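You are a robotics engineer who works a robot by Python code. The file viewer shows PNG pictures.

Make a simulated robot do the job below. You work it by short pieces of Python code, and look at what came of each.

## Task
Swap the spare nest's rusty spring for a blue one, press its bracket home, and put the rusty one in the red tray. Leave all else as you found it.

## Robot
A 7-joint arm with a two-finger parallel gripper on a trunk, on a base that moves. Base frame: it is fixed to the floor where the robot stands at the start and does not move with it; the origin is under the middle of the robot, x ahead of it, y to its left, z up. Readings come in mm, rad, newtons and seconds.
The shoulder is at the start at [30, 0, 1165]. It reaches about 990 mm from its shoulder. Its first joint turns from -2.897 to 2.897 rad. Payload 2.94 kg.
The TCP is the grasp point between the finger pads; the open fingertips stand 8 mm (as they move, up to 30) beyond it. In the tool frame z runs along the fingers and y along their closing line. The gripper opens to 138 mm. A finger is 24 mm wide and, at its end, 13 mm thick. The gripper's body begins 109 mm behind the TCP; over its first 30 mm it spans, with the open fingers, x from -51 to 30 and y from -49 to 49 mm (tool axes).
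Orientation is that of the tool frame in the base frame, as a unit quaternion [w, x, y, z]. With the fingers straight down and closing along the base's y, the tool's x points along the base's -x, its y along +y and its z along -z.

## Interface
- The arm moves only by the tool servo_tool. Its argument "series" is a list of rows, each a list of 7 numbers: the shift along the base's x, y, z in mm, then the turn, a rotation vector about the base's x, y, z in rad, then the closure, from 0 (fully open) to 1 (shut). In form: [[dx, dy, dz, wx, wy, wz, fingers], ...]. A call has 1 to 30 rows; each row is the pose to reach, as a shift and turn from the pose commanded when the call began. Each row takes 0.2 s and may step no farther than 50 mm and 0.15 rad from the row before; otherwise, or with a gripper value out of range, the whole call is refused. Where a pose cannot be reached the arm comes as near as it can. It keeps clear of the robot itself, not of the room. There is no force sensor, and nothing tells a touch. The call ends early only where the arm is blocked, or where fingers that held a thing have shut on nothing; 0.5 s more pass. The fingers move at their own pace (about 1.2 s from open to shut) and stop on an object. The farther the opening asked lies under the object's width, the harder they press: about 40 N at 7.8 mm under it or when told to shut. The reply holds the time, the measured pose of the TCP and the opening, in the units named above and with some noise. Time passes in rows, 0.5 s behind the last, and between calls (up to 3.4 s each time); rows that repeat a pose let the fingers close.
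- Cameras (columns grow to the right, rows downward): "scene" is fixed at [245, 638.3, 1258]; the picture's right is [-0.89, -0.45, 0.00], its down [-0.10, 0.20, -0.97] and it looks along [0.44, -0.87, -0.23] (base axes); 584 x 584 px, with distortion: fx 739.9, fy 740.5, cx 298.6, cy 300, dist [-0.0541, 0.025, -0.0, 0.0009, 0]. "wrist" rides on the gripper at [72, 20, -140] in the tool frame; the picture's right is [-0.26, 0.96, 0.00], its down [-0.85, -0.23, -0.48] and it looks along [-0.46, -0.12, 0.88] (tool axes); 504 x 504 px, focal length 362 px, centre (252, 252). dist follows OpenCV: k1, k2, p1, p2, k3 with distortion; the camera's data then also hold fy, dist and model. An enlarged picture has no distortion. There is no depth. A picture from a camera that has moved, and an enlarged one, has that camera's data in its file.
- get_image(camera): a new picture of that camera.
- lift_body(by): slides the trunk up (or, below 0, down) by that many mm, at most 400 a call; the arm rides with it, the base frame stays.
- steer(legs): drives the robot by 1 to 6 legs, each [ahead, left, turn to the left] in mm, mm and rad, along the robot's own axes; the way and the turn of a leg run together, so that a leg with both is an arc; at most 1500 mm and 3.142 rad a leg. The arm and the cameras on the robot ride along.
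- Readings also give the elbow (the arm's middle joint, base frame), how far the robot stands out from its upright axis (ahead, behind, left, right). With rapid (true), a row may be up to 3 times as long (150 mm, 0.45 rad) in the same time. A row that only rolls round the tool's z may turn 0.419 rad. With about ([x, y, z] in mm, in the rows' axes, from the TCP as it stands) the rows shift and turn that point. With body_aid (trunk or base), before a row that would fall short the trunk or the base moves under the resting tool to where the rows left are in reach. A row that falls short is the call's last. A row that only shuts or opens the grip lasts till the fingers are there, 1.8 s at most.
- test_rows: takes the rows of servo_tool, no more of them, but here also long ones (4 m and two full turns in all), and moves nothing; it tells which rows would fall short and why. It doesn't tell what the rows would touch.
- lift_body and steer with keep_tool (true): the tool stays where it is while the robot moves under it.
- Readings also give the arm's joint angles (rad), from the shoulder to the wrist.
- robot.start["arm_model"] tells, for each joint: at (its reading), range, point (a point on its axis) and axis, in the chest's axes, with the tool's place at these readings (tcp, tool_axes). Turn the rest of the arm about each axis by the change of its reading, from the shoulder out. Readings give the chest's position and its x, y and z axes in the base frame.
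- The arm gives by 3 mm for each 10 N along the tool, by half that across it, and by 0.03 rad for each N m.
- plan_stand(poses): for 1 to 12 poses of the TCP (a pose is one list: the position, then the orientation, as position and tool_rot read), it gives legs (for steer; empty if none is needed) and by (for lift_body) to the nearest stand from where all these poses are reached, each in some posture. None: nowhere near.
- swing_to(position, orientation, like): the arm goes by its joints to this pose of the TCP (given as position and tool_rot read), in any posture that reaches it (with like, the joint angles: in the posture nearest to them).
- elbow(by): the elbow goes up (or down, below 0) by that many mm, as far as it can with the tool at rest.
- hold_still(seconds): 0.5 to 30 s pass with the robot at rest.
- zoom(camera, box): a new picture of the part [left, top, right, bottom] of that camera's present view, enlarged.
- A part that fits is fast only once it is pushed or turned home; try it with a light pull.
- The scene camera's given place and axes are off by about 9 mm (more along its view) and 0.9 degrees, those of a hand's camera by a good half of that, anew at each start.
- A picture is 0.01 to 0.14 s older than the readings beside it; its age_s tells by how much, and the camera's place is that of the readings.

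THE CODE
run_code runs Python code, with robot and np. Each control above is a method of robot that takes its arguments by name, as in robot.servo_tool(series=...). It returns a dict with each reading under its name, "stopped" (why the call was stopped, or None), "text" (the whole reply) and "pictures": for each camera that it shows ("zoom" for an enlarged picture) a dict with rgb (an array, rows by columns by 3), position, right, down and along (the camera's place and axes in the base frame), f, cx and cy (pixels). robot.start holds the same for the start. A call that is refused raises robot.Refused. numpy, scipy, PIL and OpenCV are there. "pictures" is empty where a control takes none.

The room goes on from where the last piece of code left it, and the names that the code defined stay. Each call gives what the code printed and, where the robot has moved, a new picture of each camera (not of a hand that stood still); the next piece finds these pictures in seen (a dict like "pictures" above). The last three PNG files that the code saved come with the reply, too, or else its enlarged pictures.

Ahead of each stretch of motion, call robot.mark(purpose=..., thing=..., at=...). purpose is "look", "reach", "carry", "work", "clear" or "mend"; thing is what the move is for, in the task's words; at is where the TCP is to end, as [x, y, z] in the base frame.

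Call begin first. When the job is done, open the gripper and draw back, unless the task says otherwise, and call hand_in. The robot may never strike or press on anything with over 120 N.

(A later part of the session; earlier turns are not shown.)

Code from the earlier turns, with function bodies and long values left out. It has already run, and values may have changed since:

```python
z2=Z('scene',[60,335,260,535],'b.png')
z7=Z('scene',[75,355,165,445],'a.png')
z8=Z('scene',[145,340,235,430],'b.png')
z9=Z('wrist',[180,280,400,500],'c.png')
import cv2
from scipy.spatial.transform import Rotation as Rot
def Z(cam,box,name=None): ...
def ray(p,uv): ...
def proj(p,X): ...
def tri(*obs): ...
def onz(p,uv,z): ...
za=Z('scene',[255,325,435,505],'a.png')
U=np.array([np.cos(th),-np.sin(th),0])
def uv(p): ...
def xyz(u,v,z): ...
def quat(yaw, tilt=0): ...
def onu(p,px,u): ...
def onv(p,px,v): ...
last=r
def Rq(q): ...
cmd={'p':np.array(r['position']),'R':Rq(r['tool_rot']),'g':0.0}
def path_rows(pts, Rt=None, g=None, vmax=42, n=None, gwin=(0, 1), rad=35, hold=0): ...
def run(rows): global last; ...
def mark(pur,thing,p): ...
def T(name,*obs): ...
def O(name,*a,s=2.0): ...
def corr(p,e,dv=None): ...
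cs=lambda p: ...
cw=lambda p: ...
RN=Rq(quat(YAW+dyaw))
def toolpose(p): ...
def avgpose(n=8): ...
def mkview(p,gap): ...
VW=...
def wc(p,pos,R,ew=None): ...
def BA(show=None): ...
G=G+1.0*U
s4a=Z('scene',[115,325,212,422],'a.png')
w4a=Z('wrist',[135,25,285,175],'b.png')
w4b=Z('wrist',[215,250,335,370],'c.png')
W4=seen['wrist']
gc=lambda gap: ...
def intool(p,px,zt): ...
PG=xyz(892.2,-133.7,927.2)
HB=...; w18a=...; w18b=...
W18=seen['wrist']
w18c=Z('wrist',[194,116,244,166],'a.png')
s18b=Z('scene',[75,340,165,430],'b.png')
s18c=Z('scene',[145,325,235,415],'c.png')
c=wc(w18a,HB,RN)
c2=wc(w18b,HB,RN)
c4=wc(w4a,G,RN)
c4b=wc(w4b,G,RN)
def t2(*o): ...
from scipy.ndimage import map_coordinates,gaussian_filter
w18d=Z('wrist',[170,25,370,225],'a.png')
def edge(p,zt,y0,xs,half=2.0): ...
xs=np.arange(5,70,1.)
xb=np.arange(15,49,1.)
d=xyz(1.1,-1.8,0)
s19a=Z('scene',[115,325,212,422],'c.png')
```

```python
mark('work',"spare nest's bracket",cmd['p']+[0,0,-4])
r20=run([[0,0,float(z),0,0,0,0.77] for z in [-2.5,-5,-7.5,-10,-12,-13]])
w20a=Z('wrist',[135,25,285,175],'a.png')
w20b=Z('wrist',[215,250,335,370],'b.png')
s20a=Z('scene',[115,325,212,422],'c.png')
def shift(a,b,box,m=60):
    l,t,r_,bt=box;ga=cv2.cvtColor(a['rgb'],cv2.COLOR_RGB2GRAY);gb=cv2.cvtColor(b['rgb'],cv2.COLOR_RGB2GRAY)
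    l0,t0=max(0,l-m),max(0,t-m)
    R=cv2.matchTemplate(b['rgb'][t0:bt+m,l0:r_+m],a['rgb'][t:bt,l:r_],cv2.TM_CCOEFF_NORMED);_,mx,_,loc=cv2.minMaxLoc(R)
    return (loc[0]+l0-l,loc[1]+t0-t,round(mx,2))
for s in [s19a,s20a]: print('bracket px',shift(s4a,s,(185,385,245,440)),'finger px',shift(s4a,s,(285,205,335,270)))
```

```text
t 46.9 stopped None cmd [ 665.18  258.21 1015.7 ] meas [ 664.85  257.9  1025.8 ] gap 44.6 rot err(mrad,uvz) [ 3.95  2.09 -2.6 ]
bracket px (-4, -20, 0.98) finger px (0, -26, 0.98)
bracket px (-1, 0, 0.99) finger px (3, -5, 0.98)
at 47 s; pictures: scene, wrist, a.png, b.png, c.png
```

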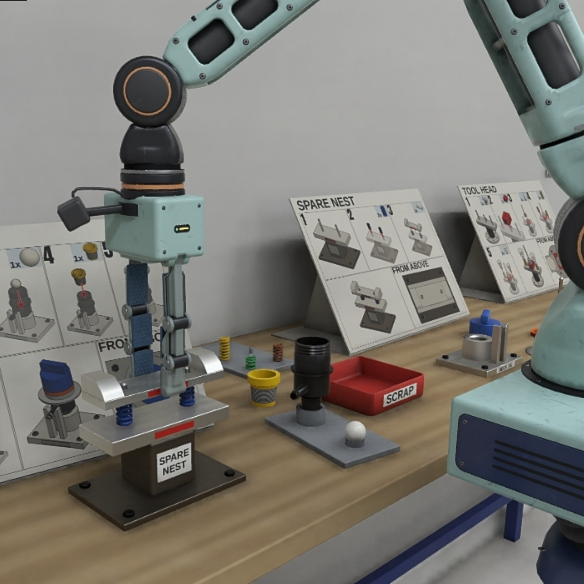

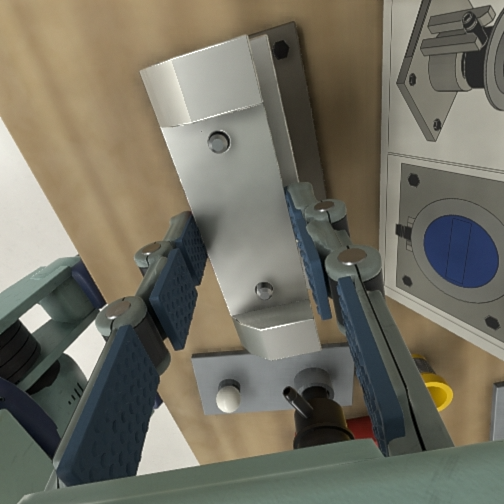

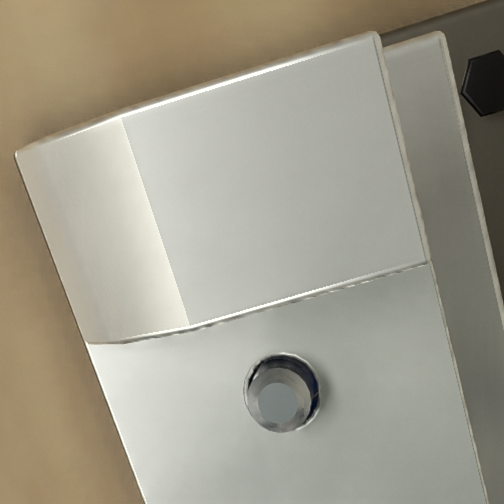

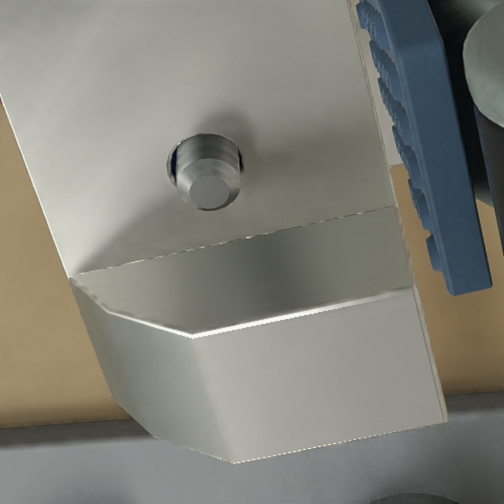

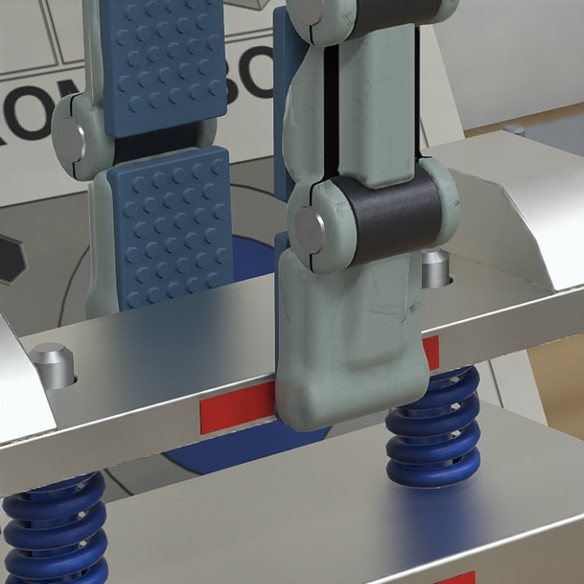

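```python
mark('work',"spare nest's bracket",cmd['p']+[0,0,11.2])
r21=run([[0,0,float(z),0,0,0,0.77] for z in [4,8,10,11.2]])
s21a=Z('scene',[115,325,212,422],'c.png')
w21b=Z('wrist',[215,250,335,370],'b.png')
for s in [s20a,s21a]: print('bracket px',shift(s4a,s,(185,385,245,440)),'finger px',shift(s4a,s,(285,205,335,270)))
```

```text
t 48.0 stopped None cmd [ 665.18  258.21 1026.9 ] meas [ 664.85  257.9  1025.8 ] gap 44.6 rot err(mrad,uvz) [ 3.95  2.09 -2.6 ]
bracket px (-1, 0, 0.99) finger px (3, -5, 0.98)
bracket px (-1, 0, 0.99) finger px (3, -5, 0.98)
at 48 s; pictures: scene, wrist, c.png, b.png
```

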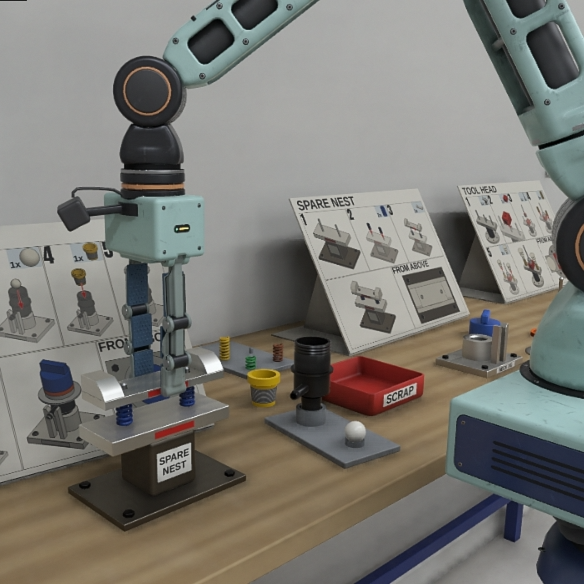

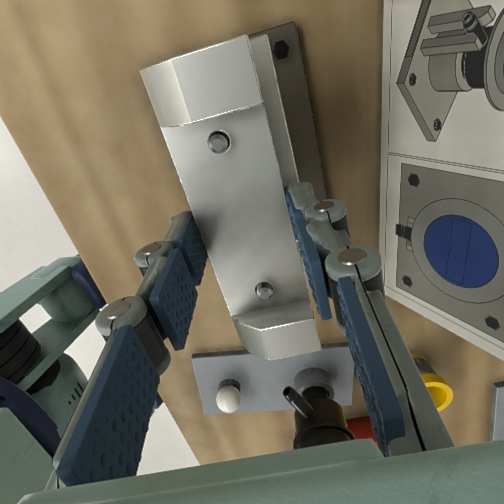

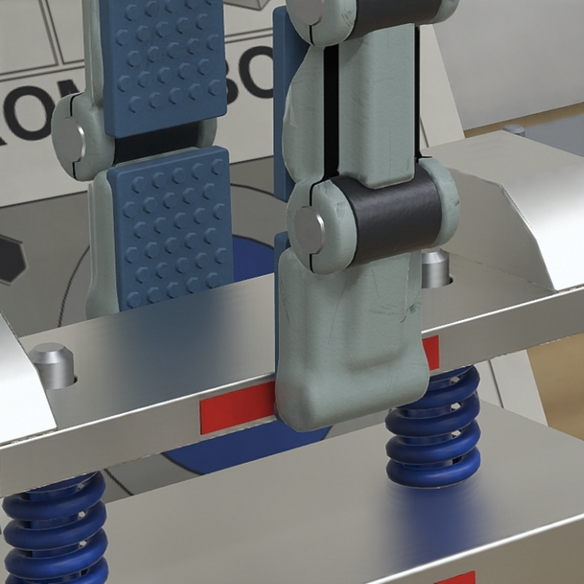

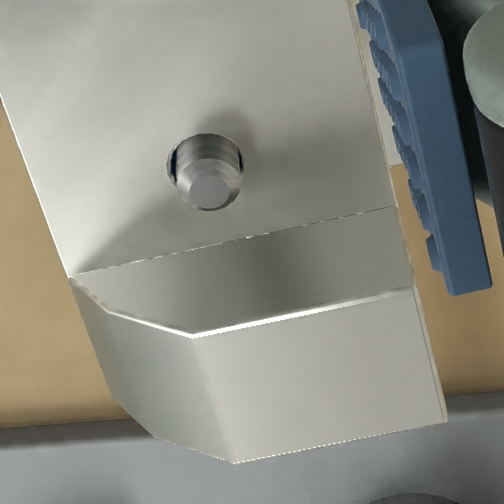

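```python
mark('clear',"spare nest's bracket",cmd['p']+[0,0,-1.8])
run([[0,0,-1.8,0,0,0,0.72],[0,0,-1.8,0,0,0,gc(60)]])
p0=cmd['p'].copy()
rows=path_rows([[p0[0],p0[1],1090],xyz(725,-15,1080),PG+[0,0,85],PG],g=gc(38),gwin=(.3,.6),vmax=42,rad=[25,100,45])
t=robot.test_rows(series=rows)['text'];print(t)
print([tuple(uv(cmd['p']+np.array(x[:3])).round().tolist()) for x in rows])
if t.startswith('every'):
    mark('reach',"rusty spring",PG)
    r22=run(rows)
    w22a=Z('wrist',[185,160,305,280],'a.png')
    s22a=Z('scene',[60,335,260,535],'b.png')
    print('bracket vs start',shift(z2,s22a,(60,100,210,220)),shift(z2,s22a,(350,35,480,135)))
c0=wc(z9,*VW['0'][:2])
print('tray',[uv(onz(c0,u,912)) for u in [(47,160),(240,163),(225,293),(49,290)]])
print('tray rim',t2((c0,(236,165)),(cs(za),(378,222))),t2((c0,(51,161)),(cs(za),(545,158))),t2((c0,(52,287)),(cs(za),(337,101))))
```

```text
t 48.7 stopped None cmd [ 665.18  258.21 1025.1 ] meas [ 665.19  258.12 1026.2 ] gap 60.2 rot err(mrad,uvz) [ 5.58  0.93 -2.6 ]
every row is in reach
[(665.0, 258.0, 1029.0), (665.0, 258.0, 1041.0), (665.0, 258.0, 1062.0), (668.0, 248.0, 1087.0), (675.0, 212.0, 1088.0), (684.0, 172.0, 1087.0), (693.0, 132.0, 1085.0), (702.0, 92.0, 1084.0), (712.0, 52.0, 1082.0), (728.0, 15.0, 1077.0), (749.0, -19.0, 1069.0), (776.0, -48.0, 1059.0), (807.0, -73.0, 1047.0), (838.0, -95.0, 1034.0), (870.0, -118.0, 1020.0), (889.0, -131.0, 992.0), (892.0, -134.0, 964.0), (892.0, -134.0, 944.0), (892.0, -134.0, 931.0), (892.0, -134.0, 927.0)]
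t 53.1 stopped None cmd [ 892.2 -133.7  927.2] meas [ 890.72 -134.    927.5 ] gap 38.5 rot err(mrad,uvz) [-0.   -0.    1.81]
bracket vs start (0, 0, 0.98) (0, 0, 0.96)
tray [array([ 638.38, -196.32,  912.  ]), array([633.86, -68.94, 912.  ]), array([761.91, -67.1 , 912.  ]), array([ 765.86, -196.23,  912.  ])]
tray rim [636.17 -71.2  913.42] [ 638.04 -193.25  914.45] [ 763.57 -193.83  912.44]
at 53 s; pictures: scene, wrist, a.png, b.png
```

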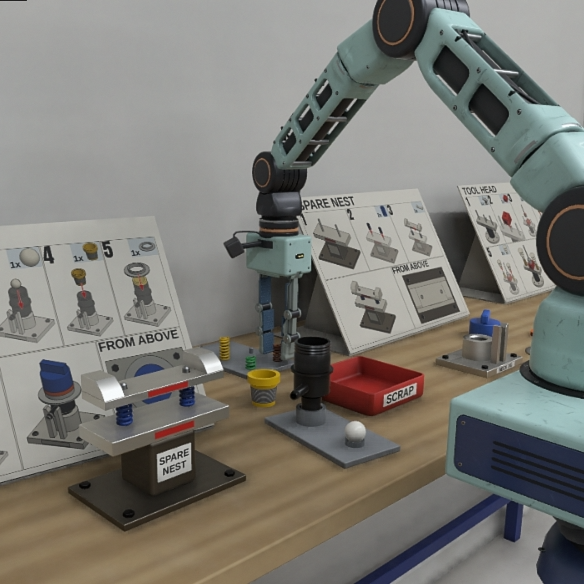

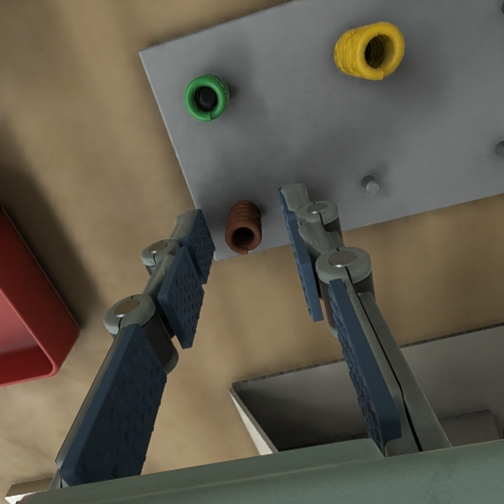

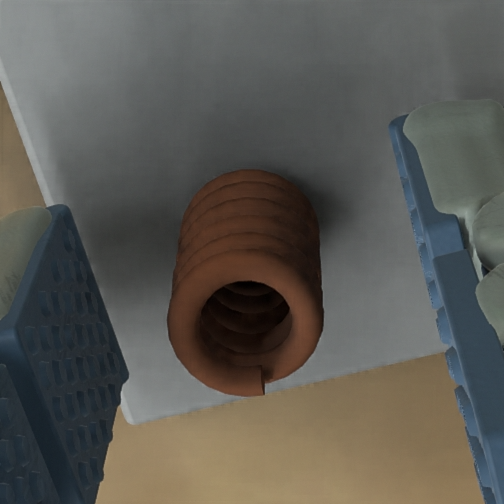

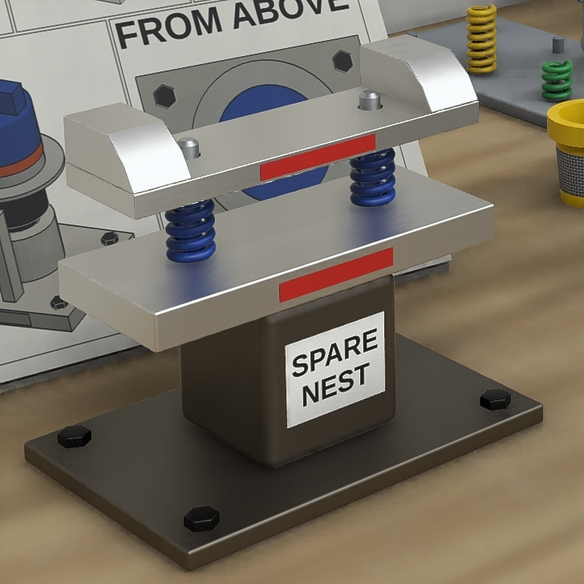

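```python
d=[float(a) for a in -0.8*U]
mark('reach',"rusty spring",cmd['p']+d)
run([d+[0,0,0,gc(24)],d+[0,0,0,gc(10.5)]])
if 14<last['finger_gap']<20:
    TR=xyz(703,-133,923.3);p0=cmd['p'].copy()
    rows=path_rows([[p0[0],p0[1],985],[TR[0],TR[1],985],TR+[0,0,2.5]],vmax=32,rad=[28,28])
    e=rows[-1];rows+=[e[:2]+[e[2]-2.5]+e[3:]]
    t=robot.test_rows(series=rows)['text'];print(t)
    print([tuple(uv(cmd['p']+np.array(x[:3])).round().tolist()) for x in rows])
    if t.startswith('every'):
        mark('carry',"rusty spring",TR)
        r23=run(rows)
        w23a=Z('wrist',[185,160,305,280],'a.png')
        s23a=Z('scene',[315,310,435,430],'b.png')
```

```text
t 54.3 stopped None cmd [ 891.4 -133.7  927.2] meas [ 889.24 -133.96  927.2 ] gap 18.0 rot err(mrad,uvz) [-0.   -0.    1.81]
every row is in reach
[(891.0, -134.0, 932.0), (891.0, -134.0, 948.0), (888.0, -134.0, 974.0), (860.0, -134.0, 985.0), (828.0, -133.0, 985.0), (797.0, -133.0, 985.0), (765.0, -133.0, 985.0), (733.0, -133.0, 985.0), (706.0, -133.0, 973.0), (703.0, -133.0, 947.0), (703.0, -133.0, 931.0), (703.0, -133.0, 926.0), (703.0, -133.0, 923.0)]
t 57.4 stopped None cmd [ 703.  -133.   923.3] meas [ 701.62 -132.6   923.3 ] gap 18.0 rot err(mrad,uvz) [-0.   -0.    1.81]
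at 57 s; pictures: scene, wrist, a.png, b.png
```

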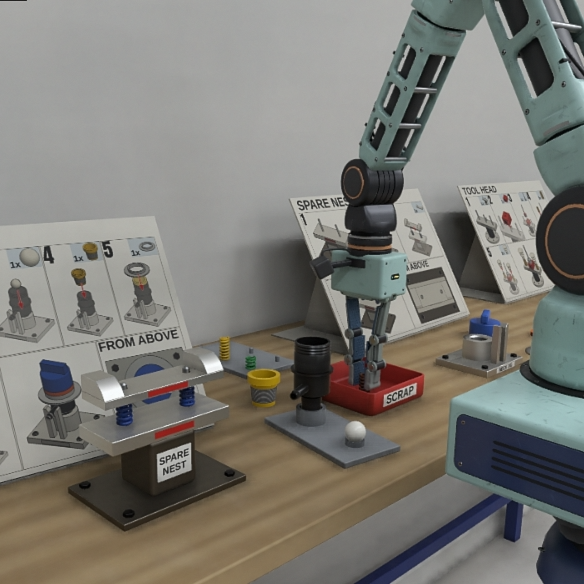

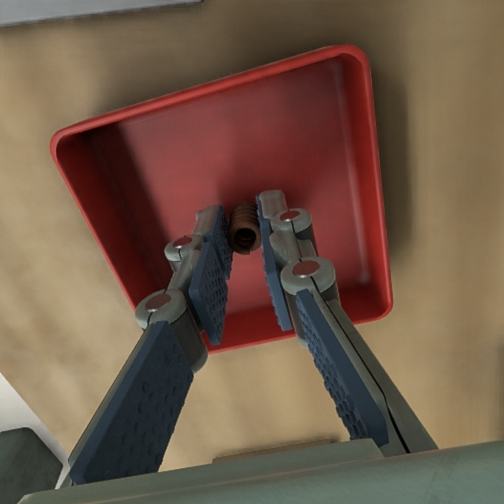

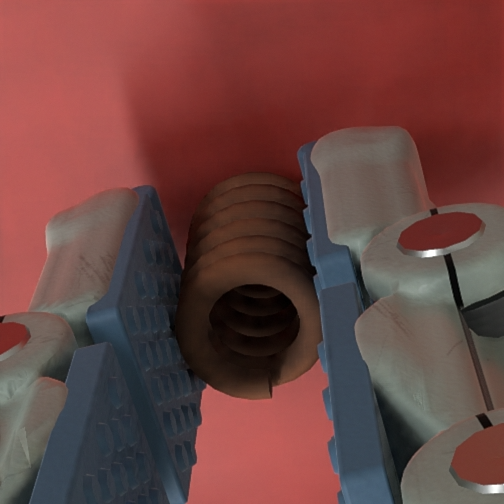

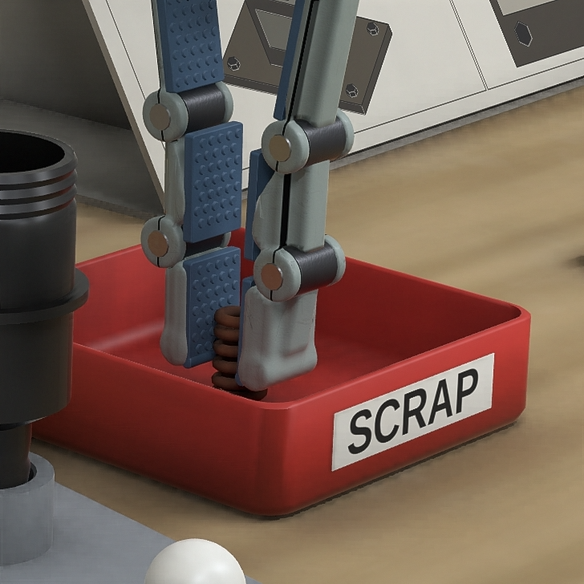

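```python
E=xyz(690,-133,1110)
mark('clear',"rusty spring",E)
run([[0,0,0,0,0,0,gc(42)]])
r24=run(path_rows([E],g=0.0,gwin=(.3,.8),vmax=36))
Z('scene',[315,330,435,450],'a.png');sE=Z('scene',[60,335,260,535],'b.png')
print('bracket vs start',shift(z2,sE,(60,100,210,220)),shift(z2,sE,(350,35,480,135)))
```

```text
t 58.1 stopped None cmd [ 703.  -133.   923.3] meas [ 701.62 -132.6   923.3 ] gap 42.2 rot err(mrad,uvz) [-0.   -0.    1.81]
t 59.9 stopped None cmd [ 690. -133. 1110.] meas [ 688.97 -134.79 1111.2 ] gap 137.7 rot err(mrad,uvz) [ 4.42 -0.7   4.6 ]
bracket vs start (0, 0, 0.96) (0, 0, 0.97)
at 60 s; pictures: scene, wrist, a.png, b.png
```

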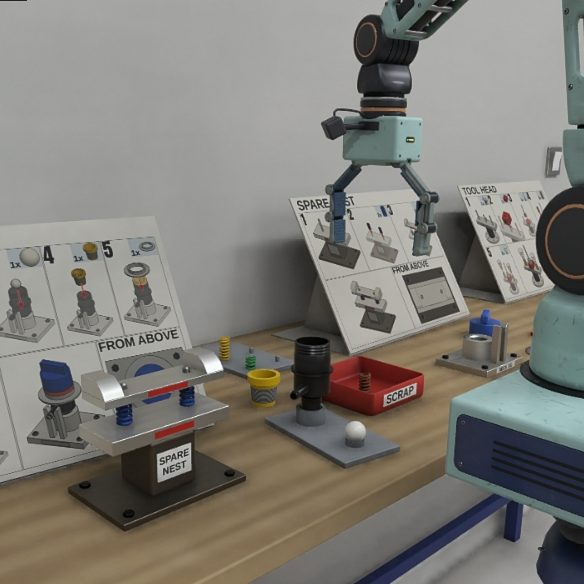

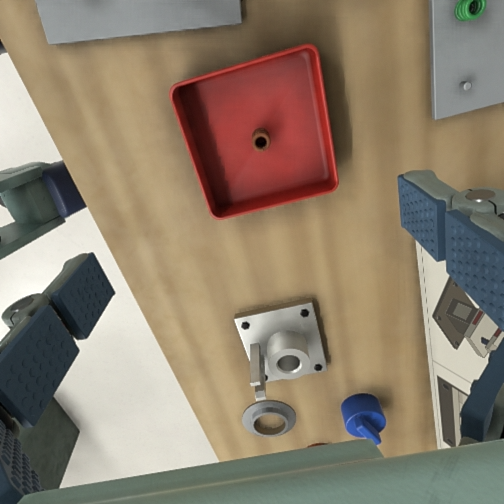

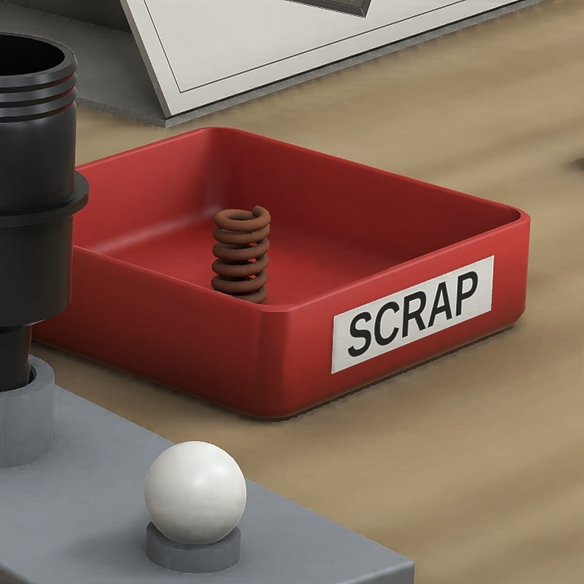

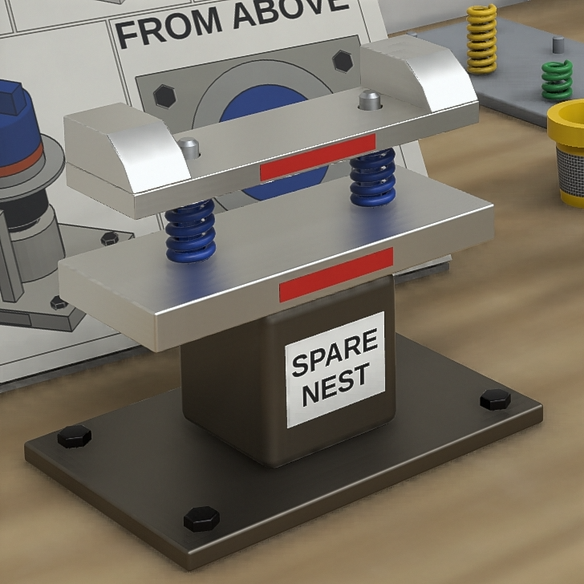

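Request:
hand_in()

```text
Handed in.
```

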